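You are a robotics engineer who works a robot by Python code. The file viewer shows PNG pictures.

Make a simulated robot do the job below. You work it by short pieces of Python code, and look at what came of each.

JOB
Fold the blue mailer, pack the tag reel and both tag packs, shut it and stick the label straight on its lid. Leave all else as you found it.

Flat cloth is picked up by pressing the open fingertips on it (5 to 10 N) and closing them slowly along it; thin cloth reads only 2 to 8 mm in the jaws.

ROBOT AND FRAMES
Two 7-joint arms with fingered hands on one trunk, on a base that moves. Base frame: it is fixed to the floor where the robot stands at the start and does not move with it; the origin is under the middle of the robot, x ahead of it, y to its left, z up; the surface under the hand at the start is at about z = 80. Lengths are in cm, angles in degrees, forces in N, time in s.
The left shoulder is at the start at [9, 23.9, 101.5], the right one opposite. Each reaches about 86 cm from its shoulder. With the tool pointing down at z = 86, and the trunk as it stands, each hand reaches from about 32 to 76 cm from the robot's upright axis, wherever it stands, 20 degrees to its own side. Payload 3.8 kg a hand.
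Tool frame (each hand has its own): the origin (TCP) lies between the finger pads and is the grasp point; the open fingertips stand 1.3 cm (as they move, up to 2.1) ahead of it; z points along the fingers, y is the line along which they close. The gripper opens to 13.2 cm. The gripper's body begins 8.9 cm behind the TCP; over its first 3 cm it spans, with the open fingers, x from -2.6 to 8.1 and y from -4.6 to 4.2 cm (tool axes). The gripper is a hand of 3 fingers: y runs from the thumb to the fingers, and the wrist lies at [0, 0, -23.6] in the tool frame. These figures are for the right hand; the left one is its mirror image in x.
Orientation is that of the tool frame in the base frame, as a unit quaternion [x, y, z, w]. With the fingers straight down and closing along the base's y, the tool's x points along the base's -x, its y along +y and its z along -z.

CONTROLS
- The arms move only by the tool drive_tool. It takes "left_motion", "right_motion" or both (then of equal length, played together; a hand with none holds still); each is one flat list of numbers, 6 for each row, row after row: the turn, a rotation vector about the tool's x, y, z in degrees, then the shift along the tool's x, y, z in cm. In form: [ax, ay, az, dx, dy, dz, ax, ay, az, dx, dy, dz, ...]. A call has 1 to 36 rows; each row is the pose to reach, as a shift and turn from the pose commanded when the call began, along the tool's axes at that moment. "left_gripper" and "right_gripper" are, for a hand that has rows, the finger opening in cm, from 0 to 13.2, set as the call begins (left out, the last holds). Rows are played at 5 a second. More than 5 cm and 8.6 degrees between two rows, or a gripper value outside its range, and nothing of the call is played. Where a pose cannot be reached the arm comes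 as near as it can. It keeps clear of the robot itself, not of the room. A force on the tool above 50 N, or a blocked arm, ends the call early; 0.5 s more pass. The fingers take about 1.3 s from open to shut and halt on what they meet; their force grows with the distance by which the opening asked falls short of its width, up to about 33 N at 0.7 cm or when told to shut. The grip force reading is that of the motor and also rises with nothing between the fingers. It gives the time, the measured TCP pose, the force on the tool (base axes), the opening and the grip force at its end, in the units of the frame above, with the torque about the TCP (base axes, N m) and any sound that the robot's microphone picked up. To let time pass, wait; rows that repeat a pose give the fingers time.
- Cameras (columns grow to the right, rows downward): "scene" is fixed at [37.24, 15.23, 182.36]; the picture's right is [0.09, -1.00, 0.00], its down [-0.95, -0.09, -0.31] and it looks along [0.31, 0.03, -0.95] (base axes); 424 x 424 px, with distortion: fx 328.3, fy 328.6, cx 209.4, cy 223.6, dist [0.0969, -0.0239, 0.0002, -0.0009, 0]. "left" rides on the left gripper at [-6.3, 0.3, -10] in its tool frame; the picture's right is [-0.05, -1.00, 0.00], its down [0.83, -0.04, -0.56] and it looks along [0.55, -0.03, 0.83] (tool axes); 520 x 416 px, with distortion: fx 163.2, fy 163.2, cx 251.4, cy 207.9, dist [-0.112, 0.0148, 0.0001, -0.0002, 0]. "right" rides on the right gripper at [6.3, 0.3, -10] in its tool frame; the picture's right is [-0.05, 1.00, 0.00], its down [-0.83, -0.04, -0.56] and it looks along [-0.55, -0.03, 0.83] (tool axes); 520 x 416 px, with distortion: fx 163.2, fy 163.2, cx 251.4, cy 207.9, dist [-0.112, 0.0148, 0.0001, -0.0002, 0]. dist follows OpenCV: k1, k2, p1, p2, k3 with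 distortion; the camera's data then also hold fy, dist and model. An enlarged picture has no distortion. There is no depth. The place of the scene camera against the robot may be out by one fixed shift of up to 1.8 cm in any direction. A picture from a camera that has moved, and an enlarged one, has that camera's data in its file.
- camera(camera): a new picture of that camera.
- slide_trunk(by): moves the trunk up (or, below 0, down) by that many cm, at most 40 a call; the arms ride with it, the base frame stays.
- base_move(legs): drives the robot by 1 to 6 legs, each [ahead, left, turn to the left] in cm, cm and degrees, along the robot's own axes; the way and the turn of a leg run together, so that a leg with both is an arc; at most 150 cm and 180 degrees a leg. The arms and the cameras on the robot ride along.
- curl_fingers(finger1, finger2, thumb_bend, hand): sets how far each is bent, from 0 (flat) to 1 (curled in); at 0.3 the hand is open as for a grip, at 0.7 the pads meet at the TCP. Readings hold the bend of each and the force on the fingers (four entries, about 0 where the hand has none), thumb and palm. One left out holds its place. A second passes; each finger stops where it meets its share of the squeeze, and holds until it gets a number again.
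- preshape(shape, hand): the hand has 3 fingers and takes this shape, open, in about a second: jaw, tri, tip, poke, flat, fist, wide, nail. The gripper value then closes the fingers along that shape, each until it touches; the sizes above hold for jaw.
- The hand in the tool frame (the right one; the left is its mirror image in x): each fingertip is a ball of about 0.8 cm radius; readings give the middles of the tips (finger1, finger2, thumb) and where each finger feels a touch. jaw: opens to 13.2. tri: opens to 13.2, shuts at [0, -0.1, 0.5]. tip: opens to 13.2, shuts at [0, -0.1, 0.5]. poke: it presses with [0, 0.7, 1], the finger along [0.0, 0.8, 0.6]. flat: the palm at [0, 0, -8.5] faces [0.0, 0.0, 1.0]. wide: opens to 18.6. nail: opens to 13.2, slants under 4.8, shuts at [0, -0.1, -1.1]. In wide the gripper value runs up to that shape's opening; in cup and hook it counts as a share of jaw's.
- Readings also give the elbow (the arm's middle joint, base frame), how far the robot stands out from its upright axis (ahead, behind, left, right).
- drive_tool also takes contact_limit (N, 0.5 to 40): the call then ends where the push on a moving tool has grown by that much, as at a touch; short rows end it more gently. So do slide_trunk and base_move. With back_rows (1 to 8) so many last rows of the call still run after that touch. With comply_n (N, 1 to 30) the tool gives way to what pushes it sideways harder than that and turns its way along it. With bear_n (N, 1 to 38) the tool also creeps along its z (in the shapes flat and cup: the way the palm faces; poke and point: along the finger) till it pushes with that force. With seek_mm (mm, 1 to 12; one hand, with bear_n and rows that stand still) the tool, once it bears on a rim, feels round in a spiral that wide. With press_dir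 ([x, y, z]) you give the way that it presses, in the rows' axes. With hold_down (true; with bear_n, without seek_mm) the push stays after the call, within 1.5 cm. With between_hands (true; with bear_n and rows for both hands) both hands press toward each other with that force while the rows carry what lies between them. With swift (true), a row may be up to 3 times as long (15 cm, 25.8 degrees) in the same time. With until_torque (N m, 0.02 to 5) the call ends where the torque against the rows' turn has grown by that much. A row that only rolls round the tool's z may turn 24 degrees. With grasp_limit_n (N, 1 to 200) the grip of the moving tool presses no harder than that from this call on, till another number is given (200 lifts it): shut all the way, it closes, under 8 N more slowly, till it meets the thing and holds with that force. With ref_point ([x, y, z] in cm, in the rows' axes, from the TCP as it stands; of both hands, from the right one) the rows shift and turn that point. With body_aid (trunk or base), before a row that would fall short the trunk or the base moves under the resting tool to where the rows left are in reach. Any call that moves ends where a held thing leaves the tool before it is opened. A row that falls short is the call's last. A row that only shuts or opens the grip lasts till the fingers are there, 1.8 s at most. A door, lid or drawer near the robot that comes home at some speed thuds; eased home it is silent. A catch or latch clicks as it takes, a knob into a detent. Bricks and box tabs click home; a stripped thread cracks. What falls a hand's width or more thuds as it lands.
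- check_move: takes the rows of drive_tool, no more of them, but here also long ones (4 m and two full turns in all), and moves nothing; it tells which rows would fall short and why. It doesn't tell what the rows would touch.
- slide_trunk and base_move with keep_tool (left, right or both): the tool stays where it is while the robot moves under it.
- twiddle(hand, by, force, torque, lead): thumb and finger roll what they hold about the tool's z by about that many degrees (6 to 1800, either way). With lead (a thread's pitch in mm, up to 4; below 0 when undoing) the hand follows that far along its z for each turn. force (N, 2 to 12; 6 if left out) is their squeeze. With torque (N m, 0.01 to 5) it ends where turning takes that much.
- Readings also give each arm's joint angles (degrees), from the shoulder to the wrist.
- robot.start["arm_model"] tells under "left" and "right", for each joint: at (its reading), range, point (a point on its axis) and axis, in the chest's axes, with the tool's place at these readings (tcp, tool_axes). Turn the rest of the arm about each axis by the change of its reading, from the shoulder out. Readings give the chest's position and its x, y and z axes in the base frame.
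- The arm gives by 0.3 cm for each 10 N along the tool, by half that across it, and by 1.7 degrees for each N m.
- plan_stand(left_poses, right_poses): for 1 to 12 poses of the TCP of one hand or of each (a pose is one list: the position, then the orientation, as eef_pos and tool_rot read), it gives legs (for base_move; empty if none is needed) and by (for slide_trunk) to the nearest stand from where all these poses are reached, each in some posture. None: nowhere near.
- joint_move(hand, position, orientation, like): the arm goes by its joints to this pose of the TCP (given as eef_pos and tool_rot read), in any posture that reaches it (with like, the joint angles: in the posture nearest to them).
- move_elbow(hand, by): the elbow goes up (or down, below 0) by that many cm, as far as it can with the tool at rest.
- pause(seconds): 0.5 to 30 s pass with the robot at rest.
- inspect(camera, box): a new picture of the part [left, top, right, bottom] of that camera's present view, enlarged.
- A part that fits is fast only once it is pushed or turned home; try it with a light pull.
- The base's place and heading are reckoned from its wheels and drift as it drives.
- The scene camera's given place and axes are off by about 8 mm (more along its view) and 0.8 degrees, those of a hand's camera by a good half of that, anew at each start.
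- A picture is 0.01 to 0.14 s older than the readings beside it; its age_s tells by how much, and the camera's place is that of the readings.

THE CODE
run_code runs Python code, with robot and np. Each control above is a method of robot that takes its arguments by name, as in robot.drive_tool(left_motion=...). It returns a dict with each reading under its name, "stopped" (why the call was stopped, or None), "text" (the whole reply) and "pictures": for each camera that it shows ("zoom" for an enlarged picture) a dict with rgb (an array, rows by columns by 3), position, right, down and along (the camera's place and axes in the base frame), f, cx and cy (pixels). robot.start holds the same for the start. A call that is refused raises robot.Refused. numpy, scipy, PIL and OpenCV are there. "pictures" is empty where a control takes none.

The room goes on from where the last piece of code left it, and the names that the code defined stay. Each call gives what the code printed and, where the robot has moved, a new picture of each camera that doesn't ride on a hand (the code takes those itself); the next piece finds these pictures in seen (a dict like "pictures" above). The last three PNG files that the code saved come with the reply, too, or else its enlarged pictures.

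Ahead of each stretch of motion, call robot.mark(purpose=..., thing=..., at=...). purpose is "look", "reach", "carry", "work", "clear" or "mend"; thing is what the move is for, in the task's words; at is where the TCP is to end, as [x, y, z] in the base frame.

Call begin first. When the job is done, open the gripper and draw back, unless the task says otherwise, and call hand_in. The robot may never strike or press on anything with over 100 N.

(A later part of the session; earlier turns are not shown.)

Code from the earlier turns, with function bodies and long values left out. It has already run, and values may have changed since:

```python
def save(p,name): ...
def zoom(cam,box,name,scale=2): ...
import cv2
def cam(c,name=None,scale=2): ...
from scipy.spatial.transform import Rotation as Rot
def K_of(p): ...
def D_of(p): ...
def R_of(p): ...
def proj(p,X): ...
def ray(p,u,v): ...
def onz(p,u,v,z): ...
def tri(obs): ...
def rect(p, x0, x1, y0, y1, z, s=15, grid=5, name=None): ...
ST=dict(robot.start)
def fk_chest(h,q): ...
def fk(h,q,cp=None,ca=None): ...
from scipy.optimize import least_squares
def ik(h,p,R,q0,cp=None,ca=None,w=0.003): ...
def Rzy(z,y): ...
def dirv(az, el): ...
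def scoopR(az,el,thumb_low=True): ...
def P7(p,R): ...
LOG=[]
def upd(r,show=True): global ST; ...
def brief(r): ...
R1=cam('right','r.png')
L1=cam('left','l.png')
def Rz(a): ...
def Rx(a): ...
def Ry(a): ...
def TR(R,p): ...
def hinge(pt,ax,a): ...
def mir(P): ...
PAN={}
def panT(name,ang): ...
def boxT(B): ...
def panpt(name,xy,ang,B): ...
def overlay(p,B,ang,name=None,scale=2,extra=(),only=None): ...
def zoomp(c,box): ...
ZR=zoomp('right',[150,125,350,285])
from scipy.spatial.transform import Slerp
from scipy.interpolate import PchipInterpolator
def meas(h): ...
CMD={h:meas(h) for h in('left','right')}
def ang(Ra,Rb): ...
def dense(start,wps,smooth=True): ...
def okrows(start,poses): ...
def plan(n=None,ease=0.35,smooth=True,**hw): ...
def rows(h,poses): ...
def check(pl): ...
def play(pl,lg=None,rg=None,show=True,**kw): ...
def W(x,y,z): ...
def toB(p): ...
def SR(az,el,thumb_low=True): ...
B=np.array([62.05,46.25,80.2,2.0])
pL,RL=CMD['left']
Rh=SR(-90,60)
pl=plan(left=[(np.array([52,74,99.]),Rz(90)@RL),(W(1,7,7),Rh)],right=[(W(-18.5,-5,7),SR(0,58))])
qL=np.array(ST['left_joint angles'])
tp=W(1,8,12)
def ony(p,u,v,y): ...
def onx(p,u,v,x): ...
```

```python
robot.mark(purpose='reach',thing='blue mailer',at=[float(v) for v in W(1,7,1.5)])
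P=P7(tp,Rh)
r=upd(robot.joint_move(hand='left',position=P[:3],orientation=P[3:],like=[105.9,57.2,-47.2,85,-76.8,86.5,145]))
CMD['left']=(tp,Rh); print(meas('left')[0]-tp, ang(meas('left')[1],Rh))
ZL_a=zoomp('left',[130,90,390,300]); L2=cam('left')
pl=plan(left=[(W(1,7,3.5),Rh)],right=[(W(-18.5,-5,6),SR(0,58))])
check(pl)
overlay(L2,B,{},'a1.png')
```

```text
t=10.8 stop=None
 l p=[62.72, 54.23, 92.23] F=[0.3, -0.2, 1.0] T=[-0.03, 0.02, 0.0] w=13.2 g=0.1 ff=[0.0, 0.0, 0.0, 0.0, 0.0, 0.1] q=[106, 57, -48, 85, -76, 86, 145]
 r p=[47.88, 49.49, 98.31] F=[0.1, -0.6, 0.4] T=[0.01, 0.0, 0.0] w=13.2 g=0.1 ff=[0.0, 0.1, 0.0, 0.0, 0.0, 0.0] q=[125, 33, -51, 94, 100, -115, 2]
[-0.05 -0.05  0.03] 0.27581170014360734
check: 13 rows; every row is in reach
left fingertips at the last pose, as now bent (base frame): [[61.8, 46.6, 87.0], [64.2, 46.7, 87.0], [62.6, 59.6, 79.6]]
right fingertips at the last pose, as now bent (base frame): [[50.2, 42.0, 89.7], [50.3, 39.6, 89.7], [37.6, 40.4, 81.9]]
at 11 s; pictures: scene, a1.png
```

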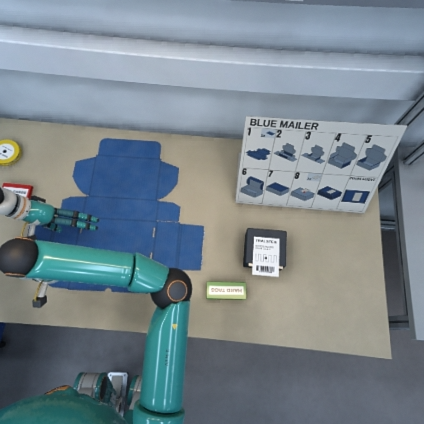

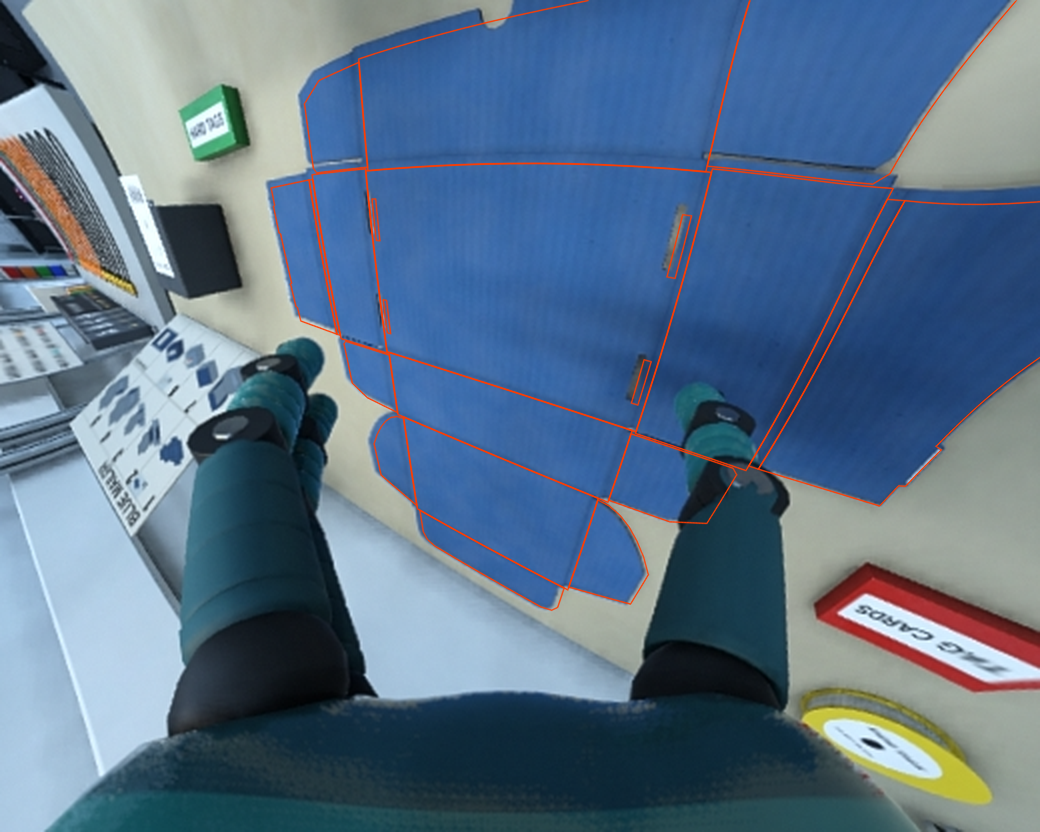

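```python
r=play(pl,lg=0.3,rg=3.0)
print(r['left_fingertips'],r['right_fingertips'],r['right_bend'])
R3=cam('right'); L3=cam('left')
overlay(R3,B,{},'a1.png'); overlay(L3,B,{},'a2.png')
ZR3=zoom('right',[200,160,320,256],'a3.png')
```

```text
t=14.0 stop=None
 l p=[62.91, 53.23, 83.76] F=[-0.1, 0.0, 0.4] T=[0.04, 0.02, -0.01] w=5.61 g=0.1 ff=[0.0, 0.0, 0.0, 0.0, 0.2, 0.0] q=[98, 55, -50, 87, -81, 79, 143]
 r p=[43.95, 40.73, 86.23] F=[-0.3, 0.5, 0.3] T=[0.04, -0.01, 0.02] w=3.16 g=0.1 ff=[0.0, 0.1, 0.0, 0.1, 0.1, 0.0] q=[108, 45, -59, 144, 66, -115, 112]
   left err [ 0.1  -0.05  0.06] 0.3
   right err [0.21 0.12 0.03] 0.2
[[-1.2, 3.29, 0.54], [1.21, 3.47, 0.49], [-0.04, -3.98, 0.39]] [[1.25, 2.3, -1.05], [-1.23, 2.32, -1.11], [0.02, -2.43, -1.22]] [0.66, 0.66, 0.5]
at 16 s; pictures: scene, a1.png, a2.png, a3.png
```

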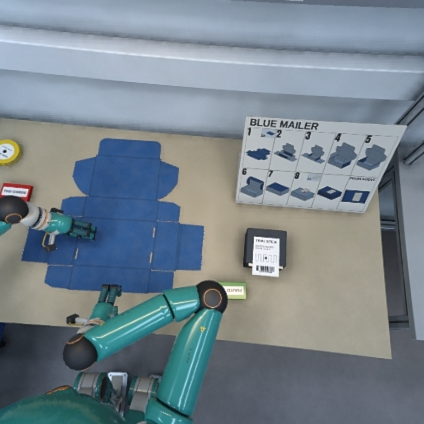

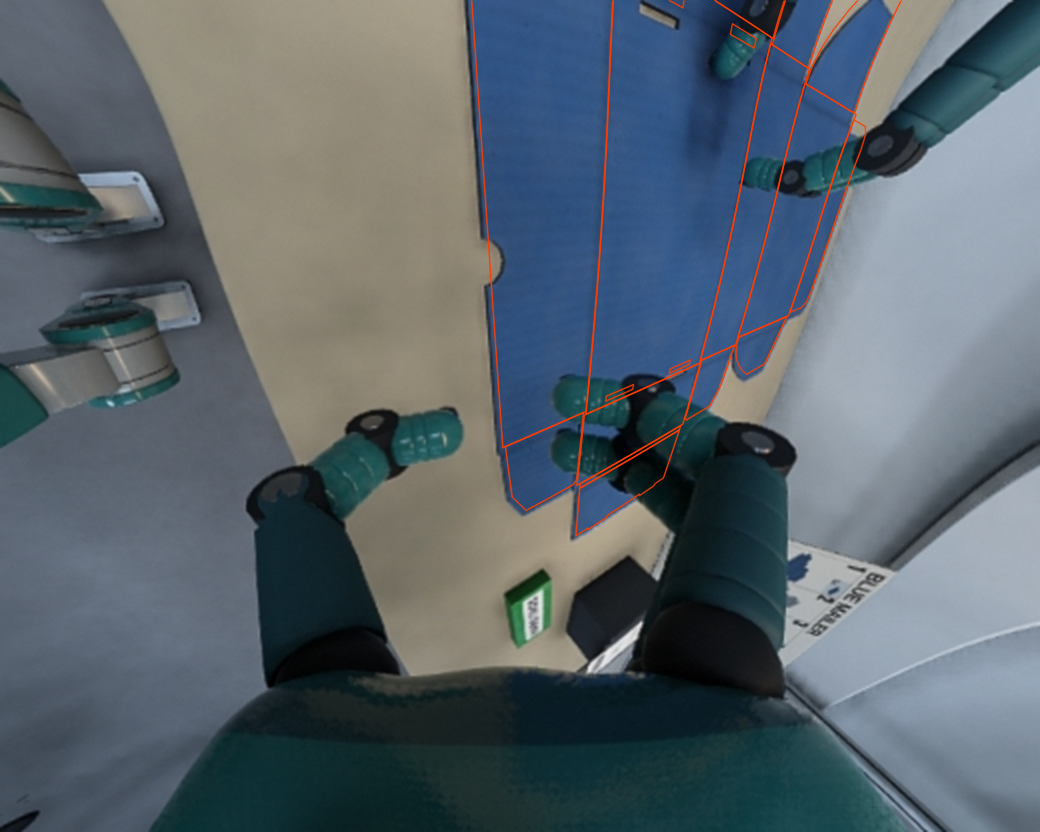

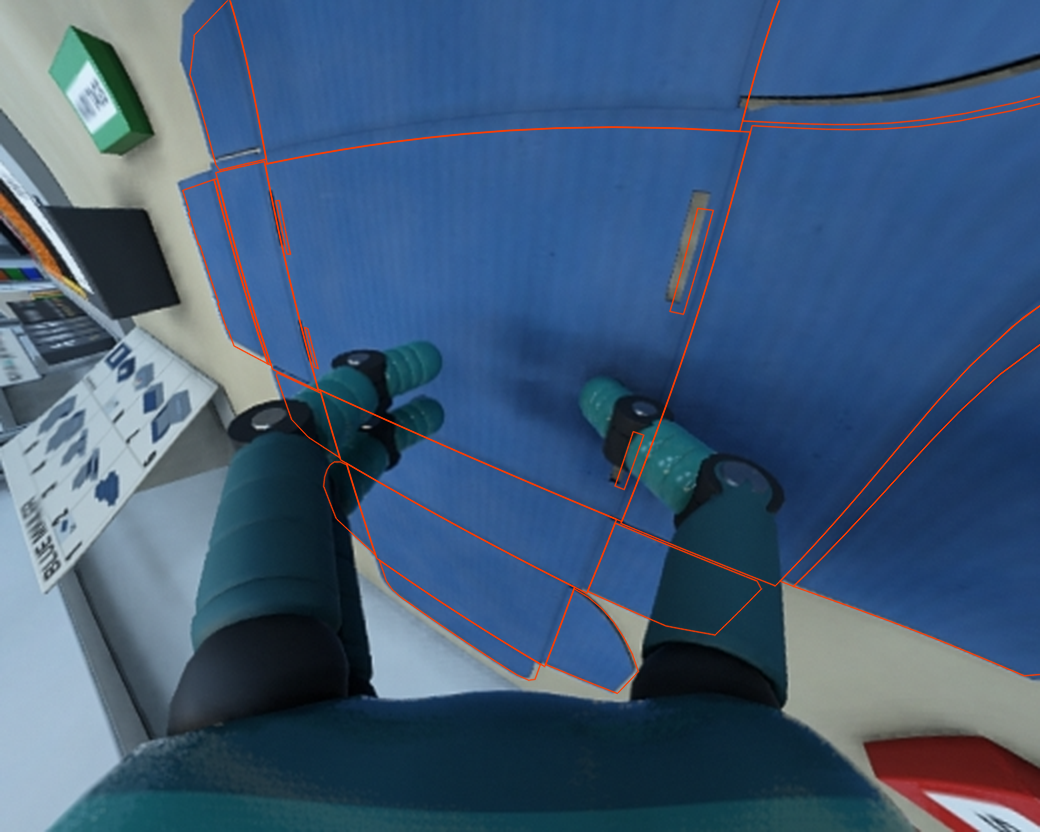

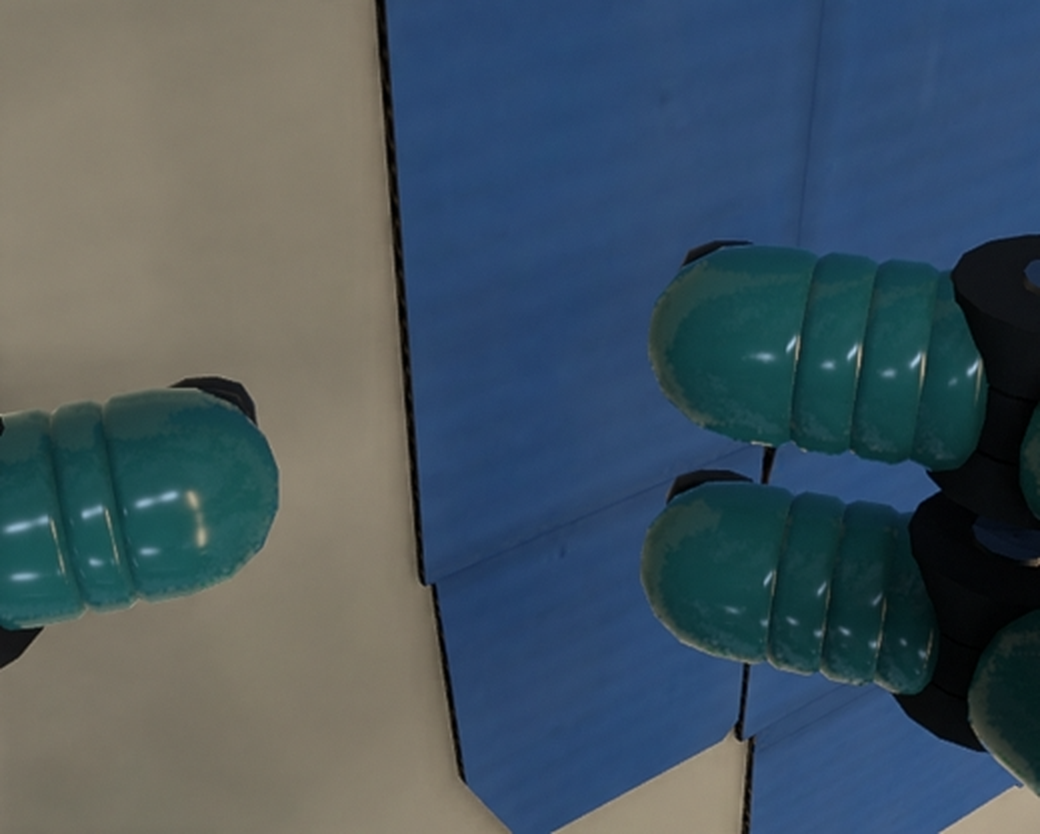

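```python
r=robot.camera(camera='left'); print(r.keys()); print(r['text'][:600])
def tool_pt(p,h,u,v,xp,pose=None):
    p0,R=pose or meas(h); o=R.T@(p['position']-p0); d=R.T@ray(p,u,v); return o+d*(xp-o[0])/d[0]
for n,(u,v),x in(('thumb PIP',(281,485),1.0),('thumb DIP',(372,422),.85),('tip',(438,436),0),('f PIP',(757,440),2.2),('f DIP',(648,383),2.05),('ftip',(580,400),1.2)):
    print(n,tool_pt(R3,'right',u/2,v/2,x))
for n,(u,v),x in(('nail corner',(245,385),0.5),('nail back',(175,385),0.5),('tip',(165,505),0)):
    print(n,tool_pt(ZR3,'right',u/2,v/2,x))
for n,(u,v),x in(('thumb PIP',(742,473),-1.0),('thumb DIP',(640,410),-.85),('tip',(605,400),0),('f PIP',(262,420),-2.2),('f DIP',(357,358),-2.05),('ftip',(418,362),-1.2)):
    print('L',n,tool_pt(L3,'left',u/2,v/2,x))
Zs=zoom('scene',[80,275,140,335],'a1.png')
L4=cam('left','a2.png')
Zq=zoom('right',[330,0,520,150],'a3.png')
```

```text
dict_keys(['stopped', 'text', 'taken', 'pictures'])
taken
thumb PIP [ 1.   -5.69 -4.53]
thumb DIP [ 0.85 -4.27 -1.63]
tip [ 0.   -2.31 -1.37]
f PIP [ 2.2   5.33 -4.97]
f DIP [ 2.05  4.02 -2.07]
ftip [ 1.2   2.28 -1.44]
nail corner [ 0.5  -1.75 -0.47]
nail back [ 0.5  -2.34 -0.42]
tip [ 0.   -2.34 -1.4 ]
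L thumb PIP [-1.   -6.28 -4.28]
L thumb DIP [-0.85 -4.58 -1.15]
L tip [ 0.   -4.11  0.86]
L f PIP [-2.2   5.4  -4.47]
L f DIP [-2.05  4.63 -0.72]
L ftip [-1.2   3.13  0.97]
at 16 s; pictures: a1.png, a2.png, a3.png
```

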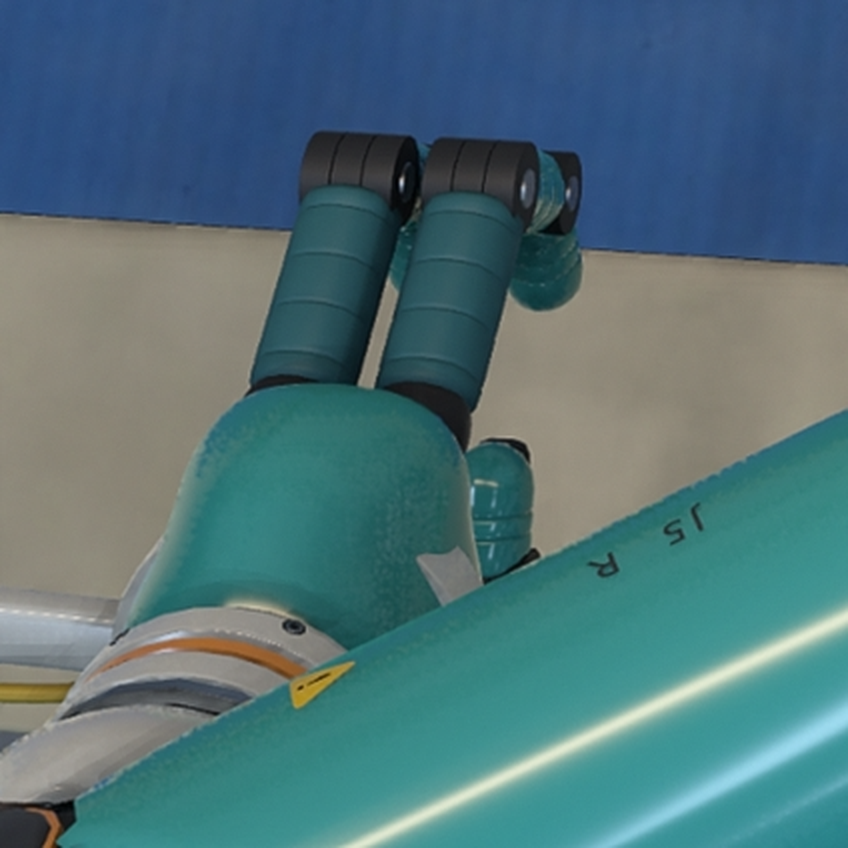

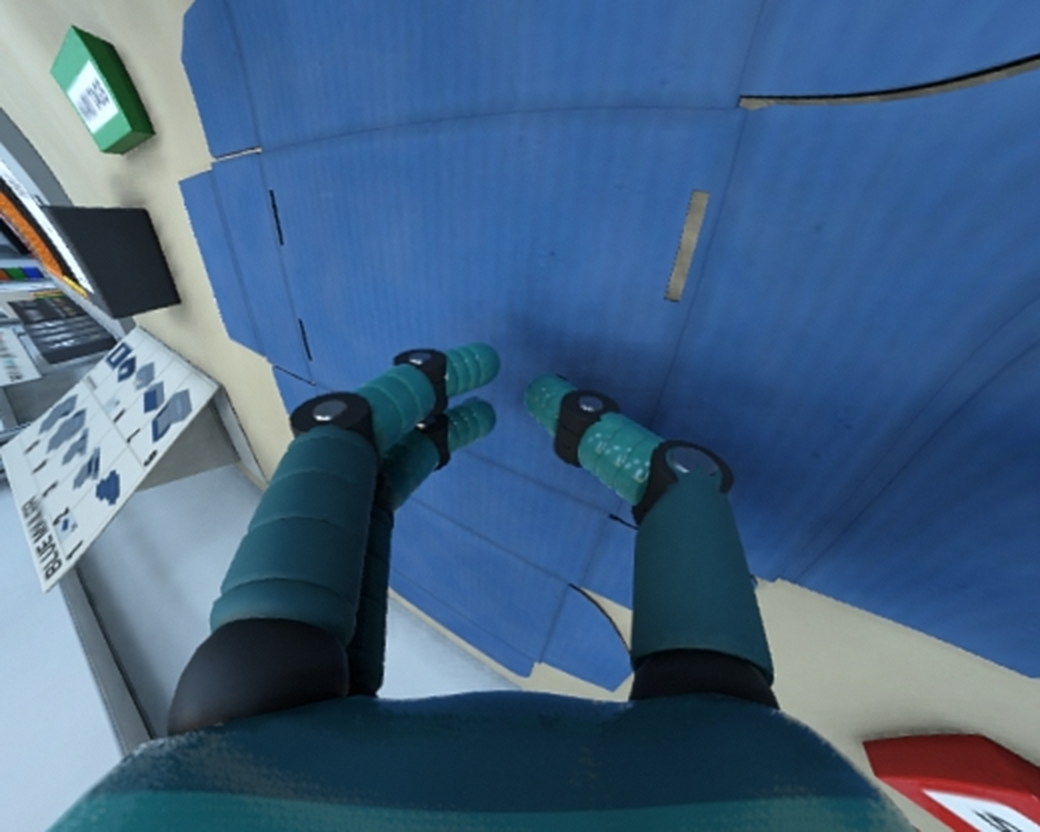

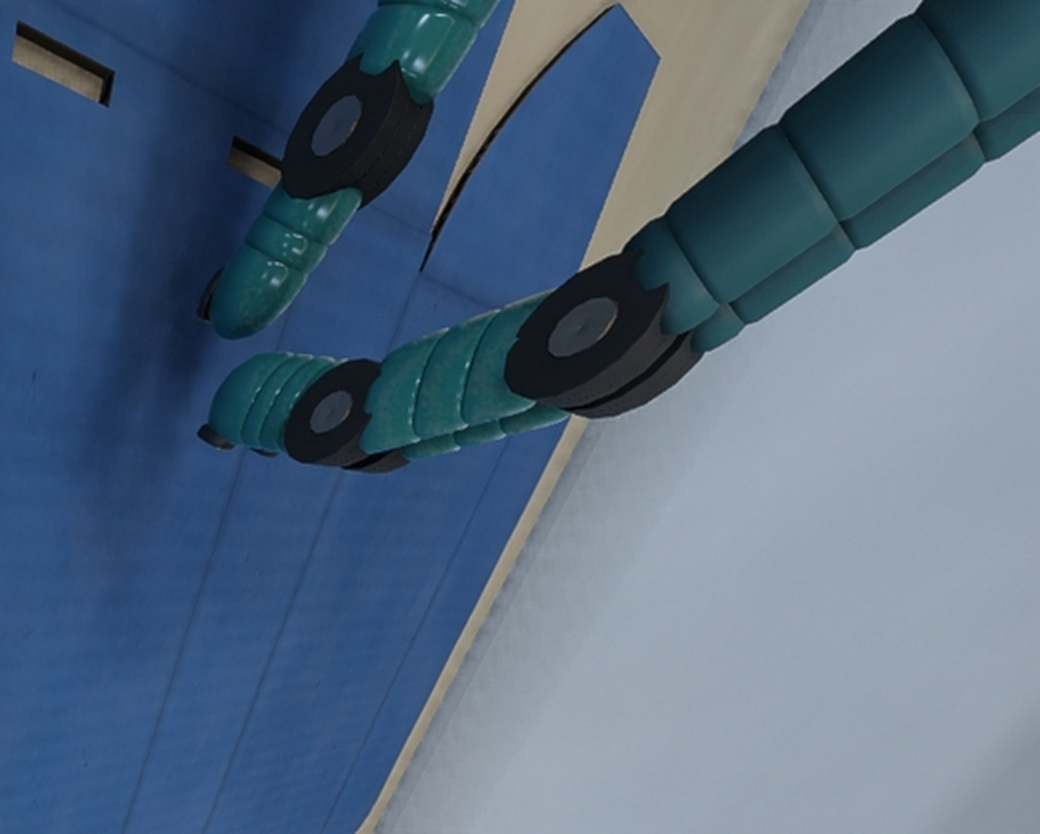

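```python
from scipy.ndimage import map_coordinates
from matplotlib.path import Path as MP
```

```text
Traceback (most recent call last):
  File "code21", line 3, in <module>
    from matplotlib.path import Path as MP
ModuleNotFoundError: No module named 'matplotlib'
at 16 s; pictures: none, as the robot has not moved
```

```python
from scipy.ndimage import map_coordinates
def inside_any(xy):
    return any(cv2.pointPolygonTest(np.array(v[3],'f4'),(float(xy[0]),float(xy[1])),False)>=0 for k,v in PAN.items() if not k.startswith('slot'))
OUT=[]
for k,v in PAN.items():
    if k.startswith('slot'): continue
    P=np.array(v[3],float)
    for a,b in zip(P,np.roll(P,-1,0)):
        L=np.linalg.norm(b-a)
        if L<1.5: continue
        t=(b-a)/L; n=np.array([t[1],-t[0]])
        for s in np.arange(0.5,L-0.4,0.7):
            x=a+t*s
            for sg in(1,-1):
                if inside_any(x-sg*n*0.15) and not any(inside_any(x+sg*n*d) for d in(0.15,0.5,0.9,1.3)):
                    if abs(x[1])<1.6 and x[0]<0: continue
                    if k.startswith('in') and abs(x[1])>27.8: continue
                    OUT.append((k,x,sg*n))
print(len(OUT))
CAL={'left':np.zeros(6),'right':np.zeros(6),'scene':np.zeros(6)}
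AX0={'left':np.array([[-0.05,-1,0],[.83,-.04,-.56],[.55,-.03,.83]])}
def corr(p,c,cal=None):
    # correction in the camera's own axes (zoom pictures keep the same axes)
    d=(CAL if cal is None else cal)[c]; R=R_of(p); q=dict(p)
    R2=Rot.from_rotvec(np.radians(d[3:])).as_matrix().T@R
    q['position']=p['position']+R.T@d[:3]; q['right'],q['down'],q['along']=R2; return q
print(np.abs(R_of(ZR)-R_of(R1)).max())
def edgeobs(p,Bq,sc=1,rng=0.7,pts=None,angs={}):
    im=p['rgb'].astype(float); bl=im[...,2]-im[...,0]; gr=im[...,2]-im[...,1]; H,Wd=bl.shape; o=[]
    for k,x,n in (pts or OUT):
        T=boxT(Bq)@panT(k,angs)
        ts=np.linspace(-rng,rng,57); X=(np.c_[(x*sc)[None]+ts[:,None]*n,np.zeros(57),np.ones(57)]@T.T)[:,:3]
        Xc=(X-p['position'])@R_of(p).T
        if Xc[:,2].min()<1 or (np.hypot(Xc[:,0],Xc[:,1])/Xc[:,2]).max()>2.2: continue
        uv=proj(p,X)
        if uv.min()<2 or uv[:,0].max()>Wd-3 or uv[:,1].max()>H-3 or np.linalg.norm(uv[0]-uv[-1])<4: continue
        b=map_coordinates(bl,uv[:,::-1].T,order=1); g=map_coordinates(gr,uv[:,::-1].T,order=1); rr=map_coordinates(im[...,0],uv[:,::-1].T,order=1)
        if b[:6].min()<40 or g[:6].min()<20 or b[-6:].max()>5 or rr[-6:].min()<80: continue
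        th=(b[:6].mean()+b[-6:].mean())/2; i=np.argmax(b<th); f=(b[i-1]-th)/(b[i-1]-b[i])
        o.append((k,x,n,uv[i-1]+(uv[i]-uv[i-1])*f))
    return o
VIEWS=[('right',ZR),('right',R3),('right',ZR3),('left',L2),('left',ZL_a),('left',L3),('left',L1),('right',R1)]
TIPS=[('right',ZR3,meas('right'),np.array([0.02,-2.43,-1.22]),(165/2,503/2)),('right',ZR3,meas('right'),np.array([1.25,2.3,-1.05]),(752/2,347/2)),('right',ZR3,meas('right'),np.array([-1.23,2.32,-1.11]),(727/2,570/2))]
def bundle(x0,iters=3):
    x=x0.copy()
    for it in range(iters):
        cal={'left':x[5:11],'right':x[11:17]}
        obs=[edgeobs(corr(p,c,cal),x[:4],x[4]) for c,p in VIEWS]
        def f(x):
            cal={'left':x[5:11],'right':x[11:17]}; res=[]; Ti=np.linalg.inv(boxT(x[:4]))
            for (c,p),o,rs in zip(VIEWS,obs,rays):
                if not o: continue
                q=corr(p,c,cal); d=rs@R_of(q); X=q['position']+d*((x[2]-q['position'][2])/d[:,2])[:,None]
                Xb=(np.c_[X,np.ones(len(X))]@Ti.T)[:,:2]
                e=((Xb-np.array([a[1] for a in o])*x[4])*np.array([a[2] for a in o])).sum(1)
                res.append(e/(0.05+0.003*np.linalg.norm(X-q['position'],axis=1))/3)
            for c,p,(p0,R0),t,uv in TIPS:
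                q=corr(p,c,cal); res.append(np.cross(ray(q,*uv),p0+R0@t-q['position'])/0.1)
            res+= [x[5:8]/.3,x[8:11]/.35,x[11:14]/.3,x[14:17]/.35,[(x[4]-1)/.01]]
            return np.concatenate(res)
        rays=[np.array([R_of(p)@ray(p,*a[3]) for a in o]) for (c,p),o in zip(VIEWS,obs)]
        s=least_squares(f,x,loss='soft_l1'); x=s.x; print([len(o) for o in obs],np.round(x,3).tolist(),np.sqrt(np.mean(s.fun**2)))
    return x
xb=bundle(np.r_[B,1,np.zeros(12)])
```

```text
237
0.0
[106, 42, 24, 59, 55, 32, 48, 128] [61.873, 45.903, 80.168, 1.487, 1.004, 0.066, 0.119, 0.385, 0.141, -0.12, 0.08, 0.116, -0.083, -0.325, 0.125, -0.494, -0.01] 0.1684989063206733
[106, 93, 30, 100, 126, 62, 57, 133] [61.901, 45.785, 80.114, 1.479, 1.007, 0.016, 0.126, 0.46, 0.12, -0.096, 0.003, 0.107, -0.081, -0.391, 0.133, -0.559, -0.045] 0.1734655411967146
[106, 91, 30, 111, 126, 67, 56, 132] [61.905, 45.754, 80.103, 1.485, 1.008, 0.011, 0.126, 0.467, 0.118, -0.103, 0.001, 0.108, -0.076, -0.411, 0.146, -0.586, -0.068] 0.17335419079033665
at 16 s; pictures: none, as the robot has not moved
```

```python
CAL['left']=xb[5:11]; CAL['right']=xb[11:17]; B=xb[:4].copy(); SC=xb[4]
def tips(h):
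    p,R=meas(h); return np.array([toB(p+R@np.array(t)) for t in ST[h+'_fingertips']])
robot.mark(purpose='reach',thing='front wall of the blue mailer',at=[float(v) for v in W(-13.9,-4.5,0)])
pl=plan(left=[(CMD['left'][0]+[0,0,-1.4],Rh)],right=[(W(-13.9,-4.5,1.5),SR(0,86))])
check(pl)
r=play(pl,rg=4.6)
def press(h,n,d=(0,0,-1),k=3,hold=False,**kw):
    pd=[float(v) for v in CMD[h][1].T@np.array(d,float)]
    if hold: kw['hold_down']=True
    return play({h:[CMD[h]]*k},bear_n=n,press_dir=pd,**kw)
r=press('left',7,hold=True,k=5); print(r['text'][-500:])
print(tips('left'),tips('right'),ST['right_fingertips'])
ZR4=corr(zoomp('right',[160,170,340,270]),'right'); overlay(ZR4,B,{},'a1.png')
```

```text
check: 4 rows; every row is in reach
left fingertips at the last pose, as now bent (base frame): [[61.6, 52.1, 82.3], [64.0, 52.2, 82.3], [62.8, 54.5, 81.2]]
right fingertips at the last pose, as now bent (base frame): [[50.3, 42.2, 82.8], [50.4, 39.8, 82.8], [45.7, 40.8, 82.6]]
t=17.0 stop=None
 l p=[62.84, 53.32, 82.16] F=[-0.6, 0.5, 0.7] T=[0.01, -0.01, 0.01] w=0.3 g=0.0 ff=[0.0, 0.0, 0.0, 0.0, 0.0, 0.0] q=[97, 55, -51, 87, -82, 77, 142]
 r p=[48.18, 40.94, 81.65] F=[-0.4, -1.5, 0.3] T=[0.01, 0.0, -0.01] w=4.76 g=0.1 ff=[0.0, 0.0, 0.1, 0.1, 0.1, 0.1] q=[107, 50, -62, 118, 86, -98, 88]
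   left err [ 0.03  0.04 -0.14] 0.2
   right err [0.05 0.04 0.05] 0.3
t=18.5 stop=None
 l p=[62.84, 53.32, 81.91] F=[-1.1, 2.0, 7.5] T=[0.07, 0.01, 0.0] w=0.26 g=0.1 ff=[0.1, 0.0, 0.0, 0.0, 7.6, 0.0] q=[97, 55, -51, 87, -82, 77, 142]
 r p=[48.17, 40.97, 81.64] F=[0.4, -0.7, 0.4] T=[0.0, 0.01, -0.03] w=4.76 g=0.0 ff=[0.0, 0.0, 0.0, 0.1, 0.0, 0.0] q=[107, 50, -62, 118, 86, -98, 89]
  >left_touch: [-, -, [-0.15, -0.88, 1.41]]
0]
right_fingertips: [[1.12, 3.08, -1.09], [-1.2, 3.09, -1.08], [0.01, -3.23, -1.11]]
right_joint angles: [107.0, 50.0, -61.7, 117.6, 85.6, -98.5, 88.6]
right_elbow: [43.66, 11.38, 100.35]
left joints allow a turn about the tool's z of: [310.0, -30.0]
trunk travel left (down, up): [-32.5, 15.7]
robot x, y, heading: [3.67, 46.5, -0.2]
stands out: [63.6, 28.4, 46.9, 41.5]
chest position: [9.04, 46.68, 102.51]
chest axes: [[0.858, -0.0012, -0.5137], [0.0014, 1.0, -0.0002], [0.5137, -0.0006, 0.858]]
[[-0.05  6.58  1.81]
 [ 2.35  6.53  1.83]
 [ 1.19  8.08  1.14]] [[-10.86  -3.32   2.85]
 [-10.85  -5.64   2.83]
 [-17.16  -4.41   2.41]] [[1.12, 3.08, -1.09], [-1.2, 3.09, -1.08], [0.01, -3.23, -1.11]]
at 18 s; pictures: scene, a1.png
```

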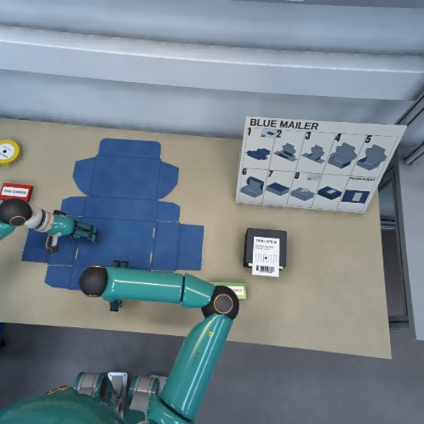

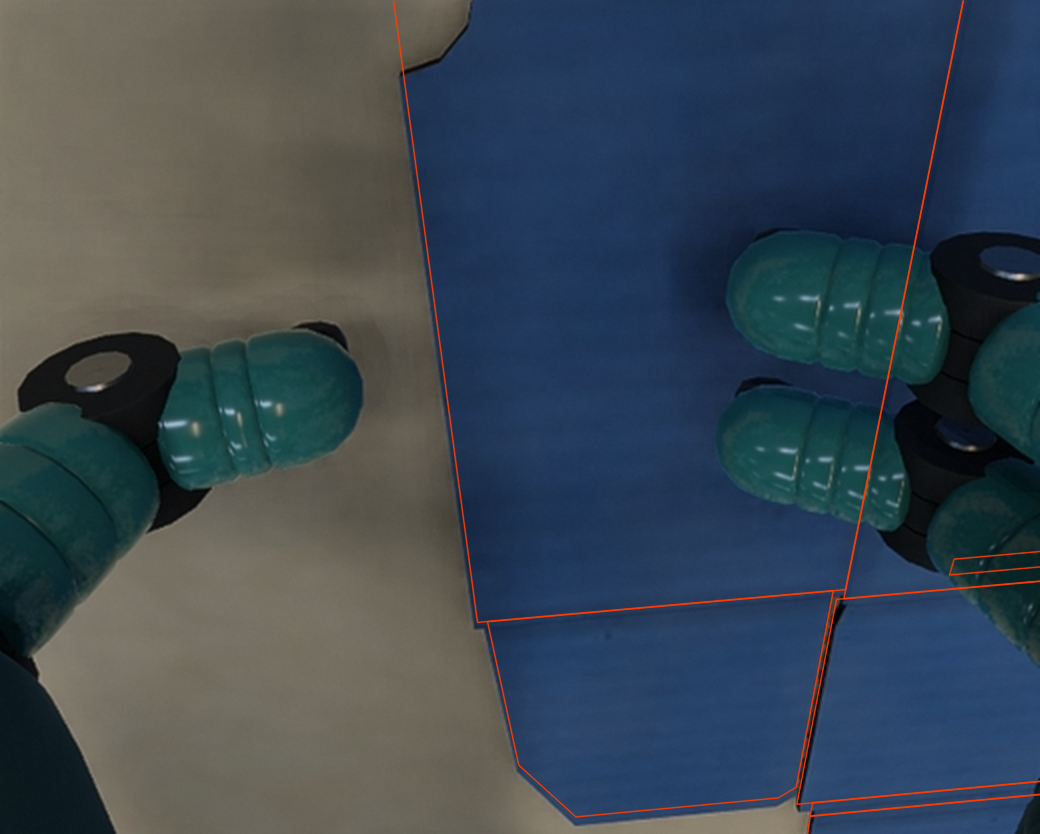

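```python
B[2]=80.25
r=play({'right':[(CMD['right'][0]+[0,0,-1.15],CMD['right'][1])]})
r=press('right',3,k=4)
def touch(h):
    t=ST.get(h+'_touch'); 
    return t
print(r.keys()); print(touch('right')); print(tips('right'),ST['right_fingertips'])
ZR4=corr(zoomp('right',[170,190,290,250]),'right'); overlay(ZR4,B,{},'a1.png')
```

```text
t=19.2 stop=None
 l p=[62.84, 53.21, 82.0] F=[-0.8, 1.0, 8.5] T=[0.03, 0.01, -0.02] w=0.16 g=0.2 ff=[0.0, 0.1, 0.0, 0.1, 8.7, 0.0] q=[97, 55, -51, 87, -82, 77, 142]
 r p=[48.1, 40.92, 80.42] F=[0.2, -0.3, 0.3] T=[0.02, 0.0, 0.04] w=4.76 g=0.0 ff=[0.1, 0.1, 0.0, 0.0, 0.0, 0.0] q=[106, 50, -63, 118, 84, -98, 89]
  >left_touch: [-, -, [-0.1, -1.03, 1.42]]
   right err [-0.03  0.02 -0.03] 0.3
t=20.5 stop=None
 l p=[62.88, 53.17, 82.07] F=[-0.9, -0.9, 7.8] T=[0.01, 0.01, -0.03] w=0.23 g=0.0 ff=[0.0, 0.0, 0.1, 0.1, 7.6, 0.0] q=[97, 55, -51, 87, -82, 77, 142]
 r p=[48.08, 40.95, 79.94] F=[-0.1, 0.7, 0.1] T=[0.03, 0.02, -0.01] w=4.76 g=0.0 ff=[0.1, 0.1, 0.0, 0.0, 0.5, 0.0] q=[105, 50, -63, 118, 83, -97, 89]
  >left_touch: [-, -, [-0.08, -1.19, 1.52]]
  >right_touch: [-, -, [0.02, -3.32, -0.31]]
dict_keys(['stopped', 'text', 't', 'left_eef_pos', 'left_tool_rot', 'left_force', 'left_mean force', 'left_still pressing with', 'left_wrist_torque', 'left_width', 'left_finger_force', 'left_shape', 'left_bend', 'left_finger forces', 'left_fingertips', 'left_touch', 'left_joint angles', 'left_elbow', 'right_eef_pos', 'right_tool_rot', 'right_force', 'right_mean force', 'right_wrist_torque', 'right_width', 'right_finger_force', 'right_shape', 'right_bend', 'right_finger forces', 'right_fingertips', 'right_touch', 'right_joint angles', 'right_elbow', "right joints allow a turn about the tool's z of", 'trunk travel left (down, up)', 'robot x, y, heading', 'stands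 out', 'chest position', 'chest axes', 'pictures'])
[None, None, [0.02, -3.32, -0.31]]
[[-10.95  -3.34   1.01]
 [-10.94  -5.66   0.98]
 [-17.25  -4.43   0.56]] [[1.12, 3.08, -1.09], [-1.2, 3.09, -1.08], [0.01, -3.23, -1.11]]
at 20 s; pictures: scene, a1.png
```

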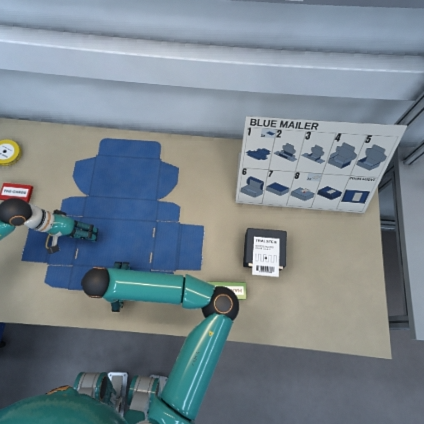

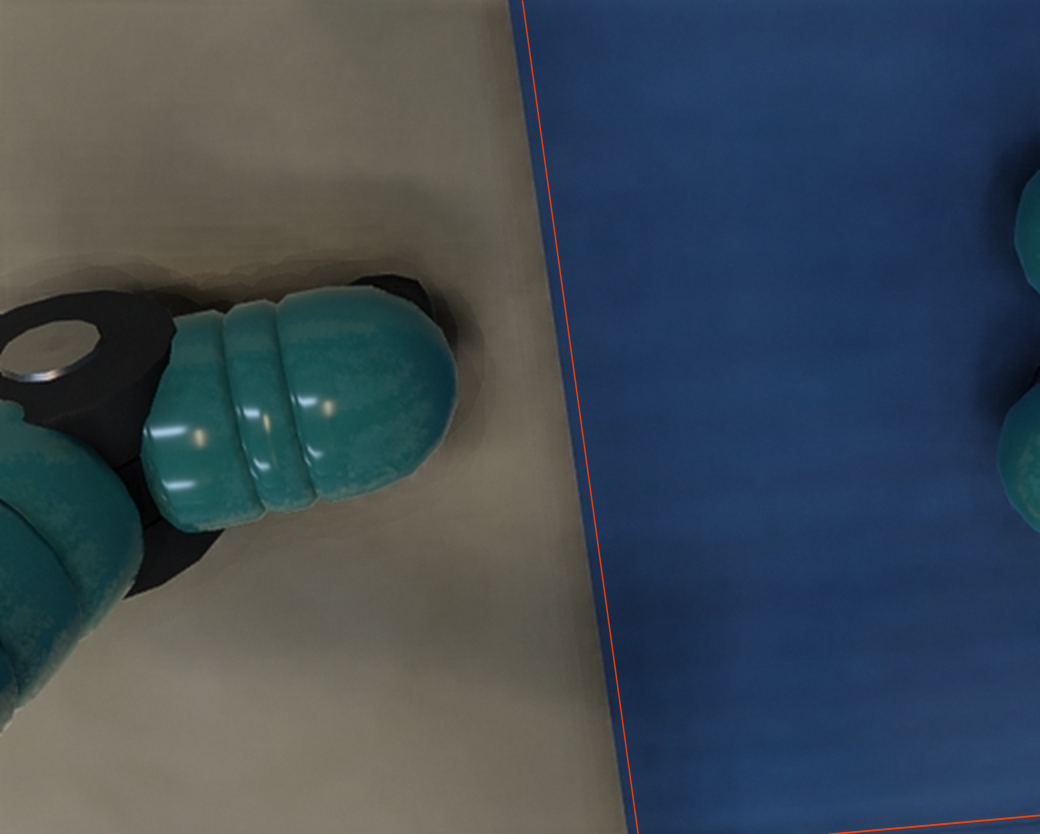

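```python
print('R DIP',tool_pt(ZR4,'right',50/2,350/2,0.85),'ball',tool_pt(ZR4,'right',350/2,392/2,0))
for x in(0.4,0.5,0.6): print('nail',tool_pt(ZR4,'right',425/2,283/2,x),tool_pt(ZR4,'right',365/2,277/2,x))
ZL4=corr(zoomp('left',[190,160,330,260]),'left'); overlay(ZL4,B,{},'a1.png',only=['tuck'])
print(ST['left_fingertips'],ST['left_touch'],ST['left_bend'],ST['right_bend'])
ZRl=corr(zoomp('right',[380,40,470,112]),'right'); R5=corr(cam('right','a2.png'),'right')
print(proj(R5,[meas('left')[0]]))
```

```text
R DIP [ 0.85 -5.12 -1.73] ball [ 0.   -3.02 -1.29]
nail [ 0.4  -2.51 -0.26] [ 0.4  -3.07 -0.11]
nail [ 0.5  -2.46 -0.42] [ 0.5  -3.02 -0.27]
nail [ 0.6  -2.41 -0.57] [ 0.6  -2.96 -0.44]
[[-1.19, 0.83, 0.47], [1.21, 0.89, 0.49], [0.03, -0.97, 0.47]] [None, None, [-0.08, -1.19, 1.52]] [0.69, 0.69, 0.7] [0.6, 0.6, 0.42]
[[1735.45 -823.4 ]]
at 20 s; pictures: a1.png, a2.png
```

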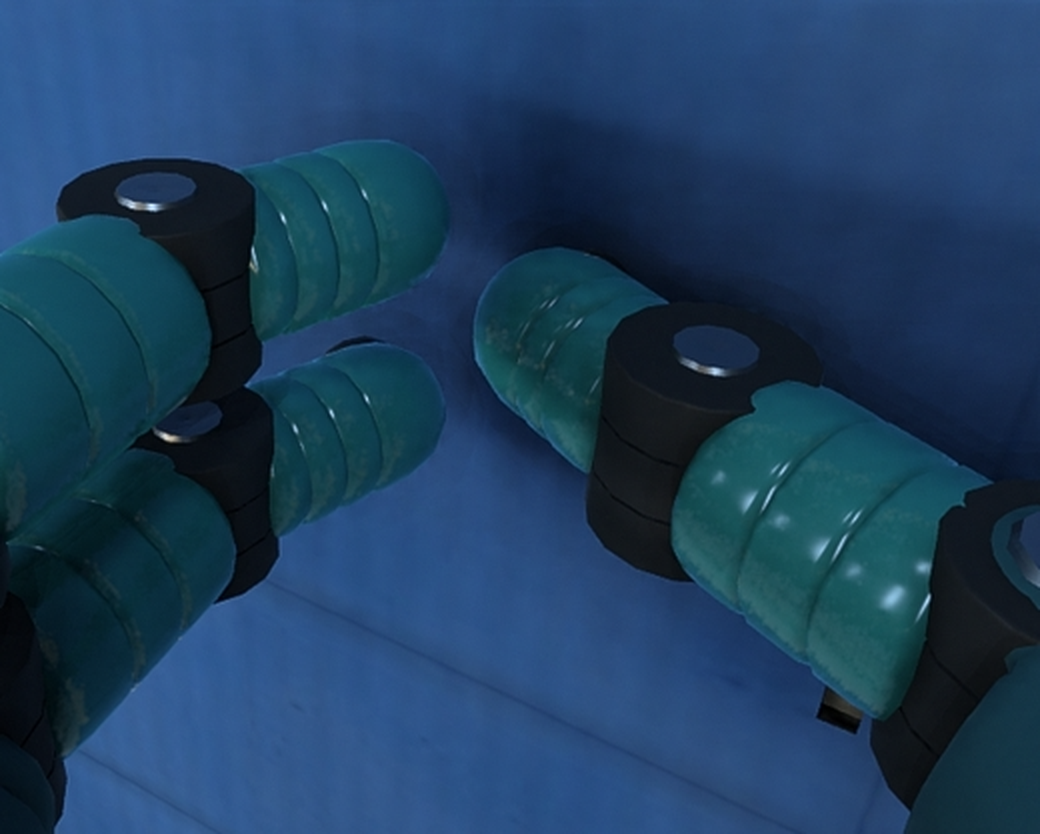

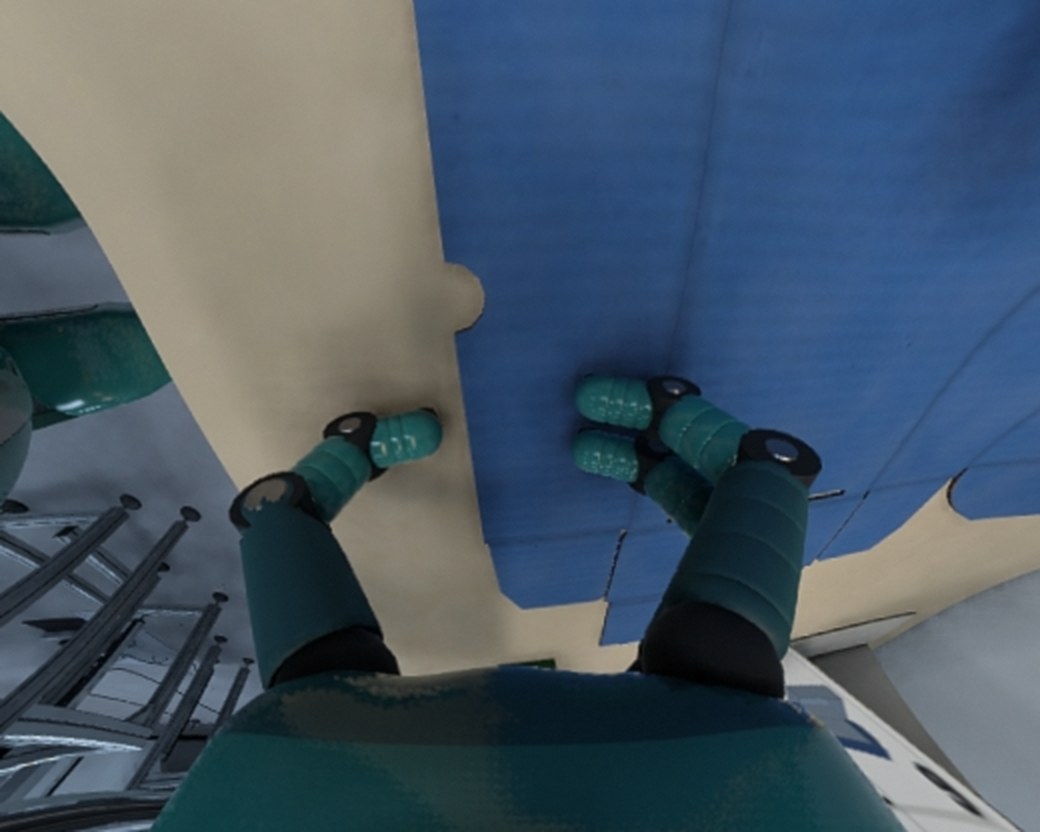

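```python
for x in(-0.8,-0.9,-1.0): print('L DIP',tool_pt(ZL4,'left',716/2,347/2,x),'f DIP',tool_pt(ZL4,'left',155/2,188/2,x-1.2),'f2 DIP',tool_pt(ZL4,'left',188/2,418/2,x+1.2))
print('ball',tool_pt(ZL4,'left',560/2,330/2,0.03),tool_pt(ZL4,'left',372/2,217/2,-1.19),tool_pt(ZL4,'left',375/2,412/2,1.21))
print([ (l['t'],l.get('left_touch'),l['left_fingertips'][2]) for l in LOG[-3:]])
p,R=meas('left'); print(p+R@np.array(ST['left_touch'][2]))
print(ST['text'][:1500])
```

```text
L DIP [-0.8  -2.25 -1.1 ] f DIP [-2.    2.58 -0.98] f2 DIP [ 0.4   2.52 -0.81]
L DIP [-0.9  -2.2  -1.27] f DIP [-2.1   2.52 -1.21] f2 DIP [ 0.3   2.48 -0.96]
L DIP [-1.   -2.15 -1.44] f DIP [-2.2   2.47 -1.43] f2 DIP [ 0.2   2.45 -1.1 ]
ball [ 0.03 -1.08  0.53] [-1.19  0.87  0.42] [1.21 0.82 0.62]
[(18.5, [None, None, [-0.15, -0.88, 1.41]], [0.06, -0.8, 0.31]), (19.2, [None, None, [-0.1, -1.03, 1.42]], [0.02, -0.92, 0.43]), (20.5, [None, None, [-0.08, -1.19, 1.52]], [0.03, -0.97, 0.47])]
[62.8  53.43 80.16]
t: 20.5
left_eef_pos: [62.88, 53.17, 82.07]
left_tool_rot: [0.965, 0.014, 0.006, 0.262]
left_force: [-0.9, -0.9, 7.8]
left_mean force: [-0.31, -1.29, 7.63]
left_still pressing with: 7
left_wrist_torque: [0.01, 0.01, -0.03]
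left_width: 0.23
left_finger_force: 0.0
left_shape: jaw
left_bend: [0.69, 0.69, 0.7]
left_finger forces: [0.0, 0.0, 0.1, 0.1, 7.6, 0.0]
left_fingertips: [[-1.19, 0.83, 0.47], [1.21, 0.89, 0.49], [0.03, -0.97, 0.47]]
left_touch: [-, -, [-0.08, -1.19, 1.52]]
left_joint angles: [96.7, 55.1, -50.8, 87.2, -82.3, 76.9, 142.0]
left_elbow: [41.5, 85.8, 97.44]
right_eef_pos: [48.08, 40.95, 79.94]
right_tool_rot: [0.698, 0.715, 0.028, 0.023]
right_force: [-0.1, 0.7, 0.1]
right_mean force: [-0.09, 0.06, 0.03]
right_wrist_torque: [0.03, 0.02, -0.01]
right_width: 4.76
right_finger_force: 0.0
right_shape: nail
right_bend: [0.6, 0.6, 0.42]
right_finger forces: [0.1, 0.1, 0.0, 0.0, 0.5, 0.0]
right_fingertips: [[1.12, 3.08, -1.09], [-1.2, 3.09, -1.08], [0.01, -3.23, -1.11]]
right_touch: [-, -, [0.02, -3.32, -0.31]]
right_joint angles: [105.3, 49.6, -62.8, 117.7, 83.4, -97.4, 88.6]
right_elbow: [43.8, 11.13, 99.56]
right joints allow a turn about the tool's z of: [80.0, -260.0]
trunk travel left (down, up): [-32.5, 15.7]
robot x, y, heading: [3.67, 46.5, -0.2]
stands out: [63.6, 28.4, 46.9, 41.5]
chest position: [9.07, 46.56, 102.43]
chest axes: [[0.858, -0.0011, -0.5137], [0.0014, 1.0, 0.0002], [0.5137, -0.0009, 0.858]]
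at 20 s; pictures: none, as the robot has not moved
```

```python
robot.mark(purpose='work',thing='front wall of the blue mailer',at=[float(v) for v in W(-12.6,-4.5,-0.3)])
def BV(x,y,z): return Rz(B[3])@np.array([x,y,z],float)
p0,R0=CMD['right']
piv=p0+R0@np.array([0,-3.23,-1.11])
R1_=SR(0,87.5)
def at(pt,R,off): return (np.array(pt)-R@np.array(off,float),R)
TH=np.array([0,-3.23,-1.11])
poses=[at(piv+BV(d,0,0),R1_,TH) for d in(0,0,0.3,0.6,0.9,1.1,1.3,1.45,1.45,1.45)]
r=play({'right':poses},bear_n=3,press_dir=[float(v) for v in R0.T@[0,0,-1]])
print(ST['right_mean force'],tips('right'))
ZR4=corr(zoomp('right',[170,190,290,250]),'right'); overlay(ZR4,B,{},'a1.png')
```

```text
t=23.0 stop=None
 l p=[62.91, 53.2, 82.01] F=[-0.1, 0.1, 8.0] T=[-0.01, 0.0, -0.01] w=0.32 g=0.1 ff=[0.0, 0.0, 0.0, 0.0, 7.2, 0.0] q=[97, 55, -51, 87, -82, 77, 142]
 r p=[49.45, 40.98, 79.98] F=[-3.7, -1.0, 2.4] T=[0.06, 0.0, 0.04] w=4.78 g=13.9 ff=[0.4, 0.0, 0.0, 0.0, 4.5, 0.1] q=[106, 49, -63, 113, 85, -98, 85]
  >left_touch: [-, -, [-0.05, -1.15, 1.36]]
  >right_touch: [[1.53, 2.81, -0.3], -, [0.14, -2.78, -0.29]]
[-3.64, -0.73, 4.05] [[ -9.42  -3.21   0.9 ]
 [ -9.63  -5.66   0.95]
 [-15.95  -4.46   0.65]]
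at 23 s; pictures: scene, a1.png
```

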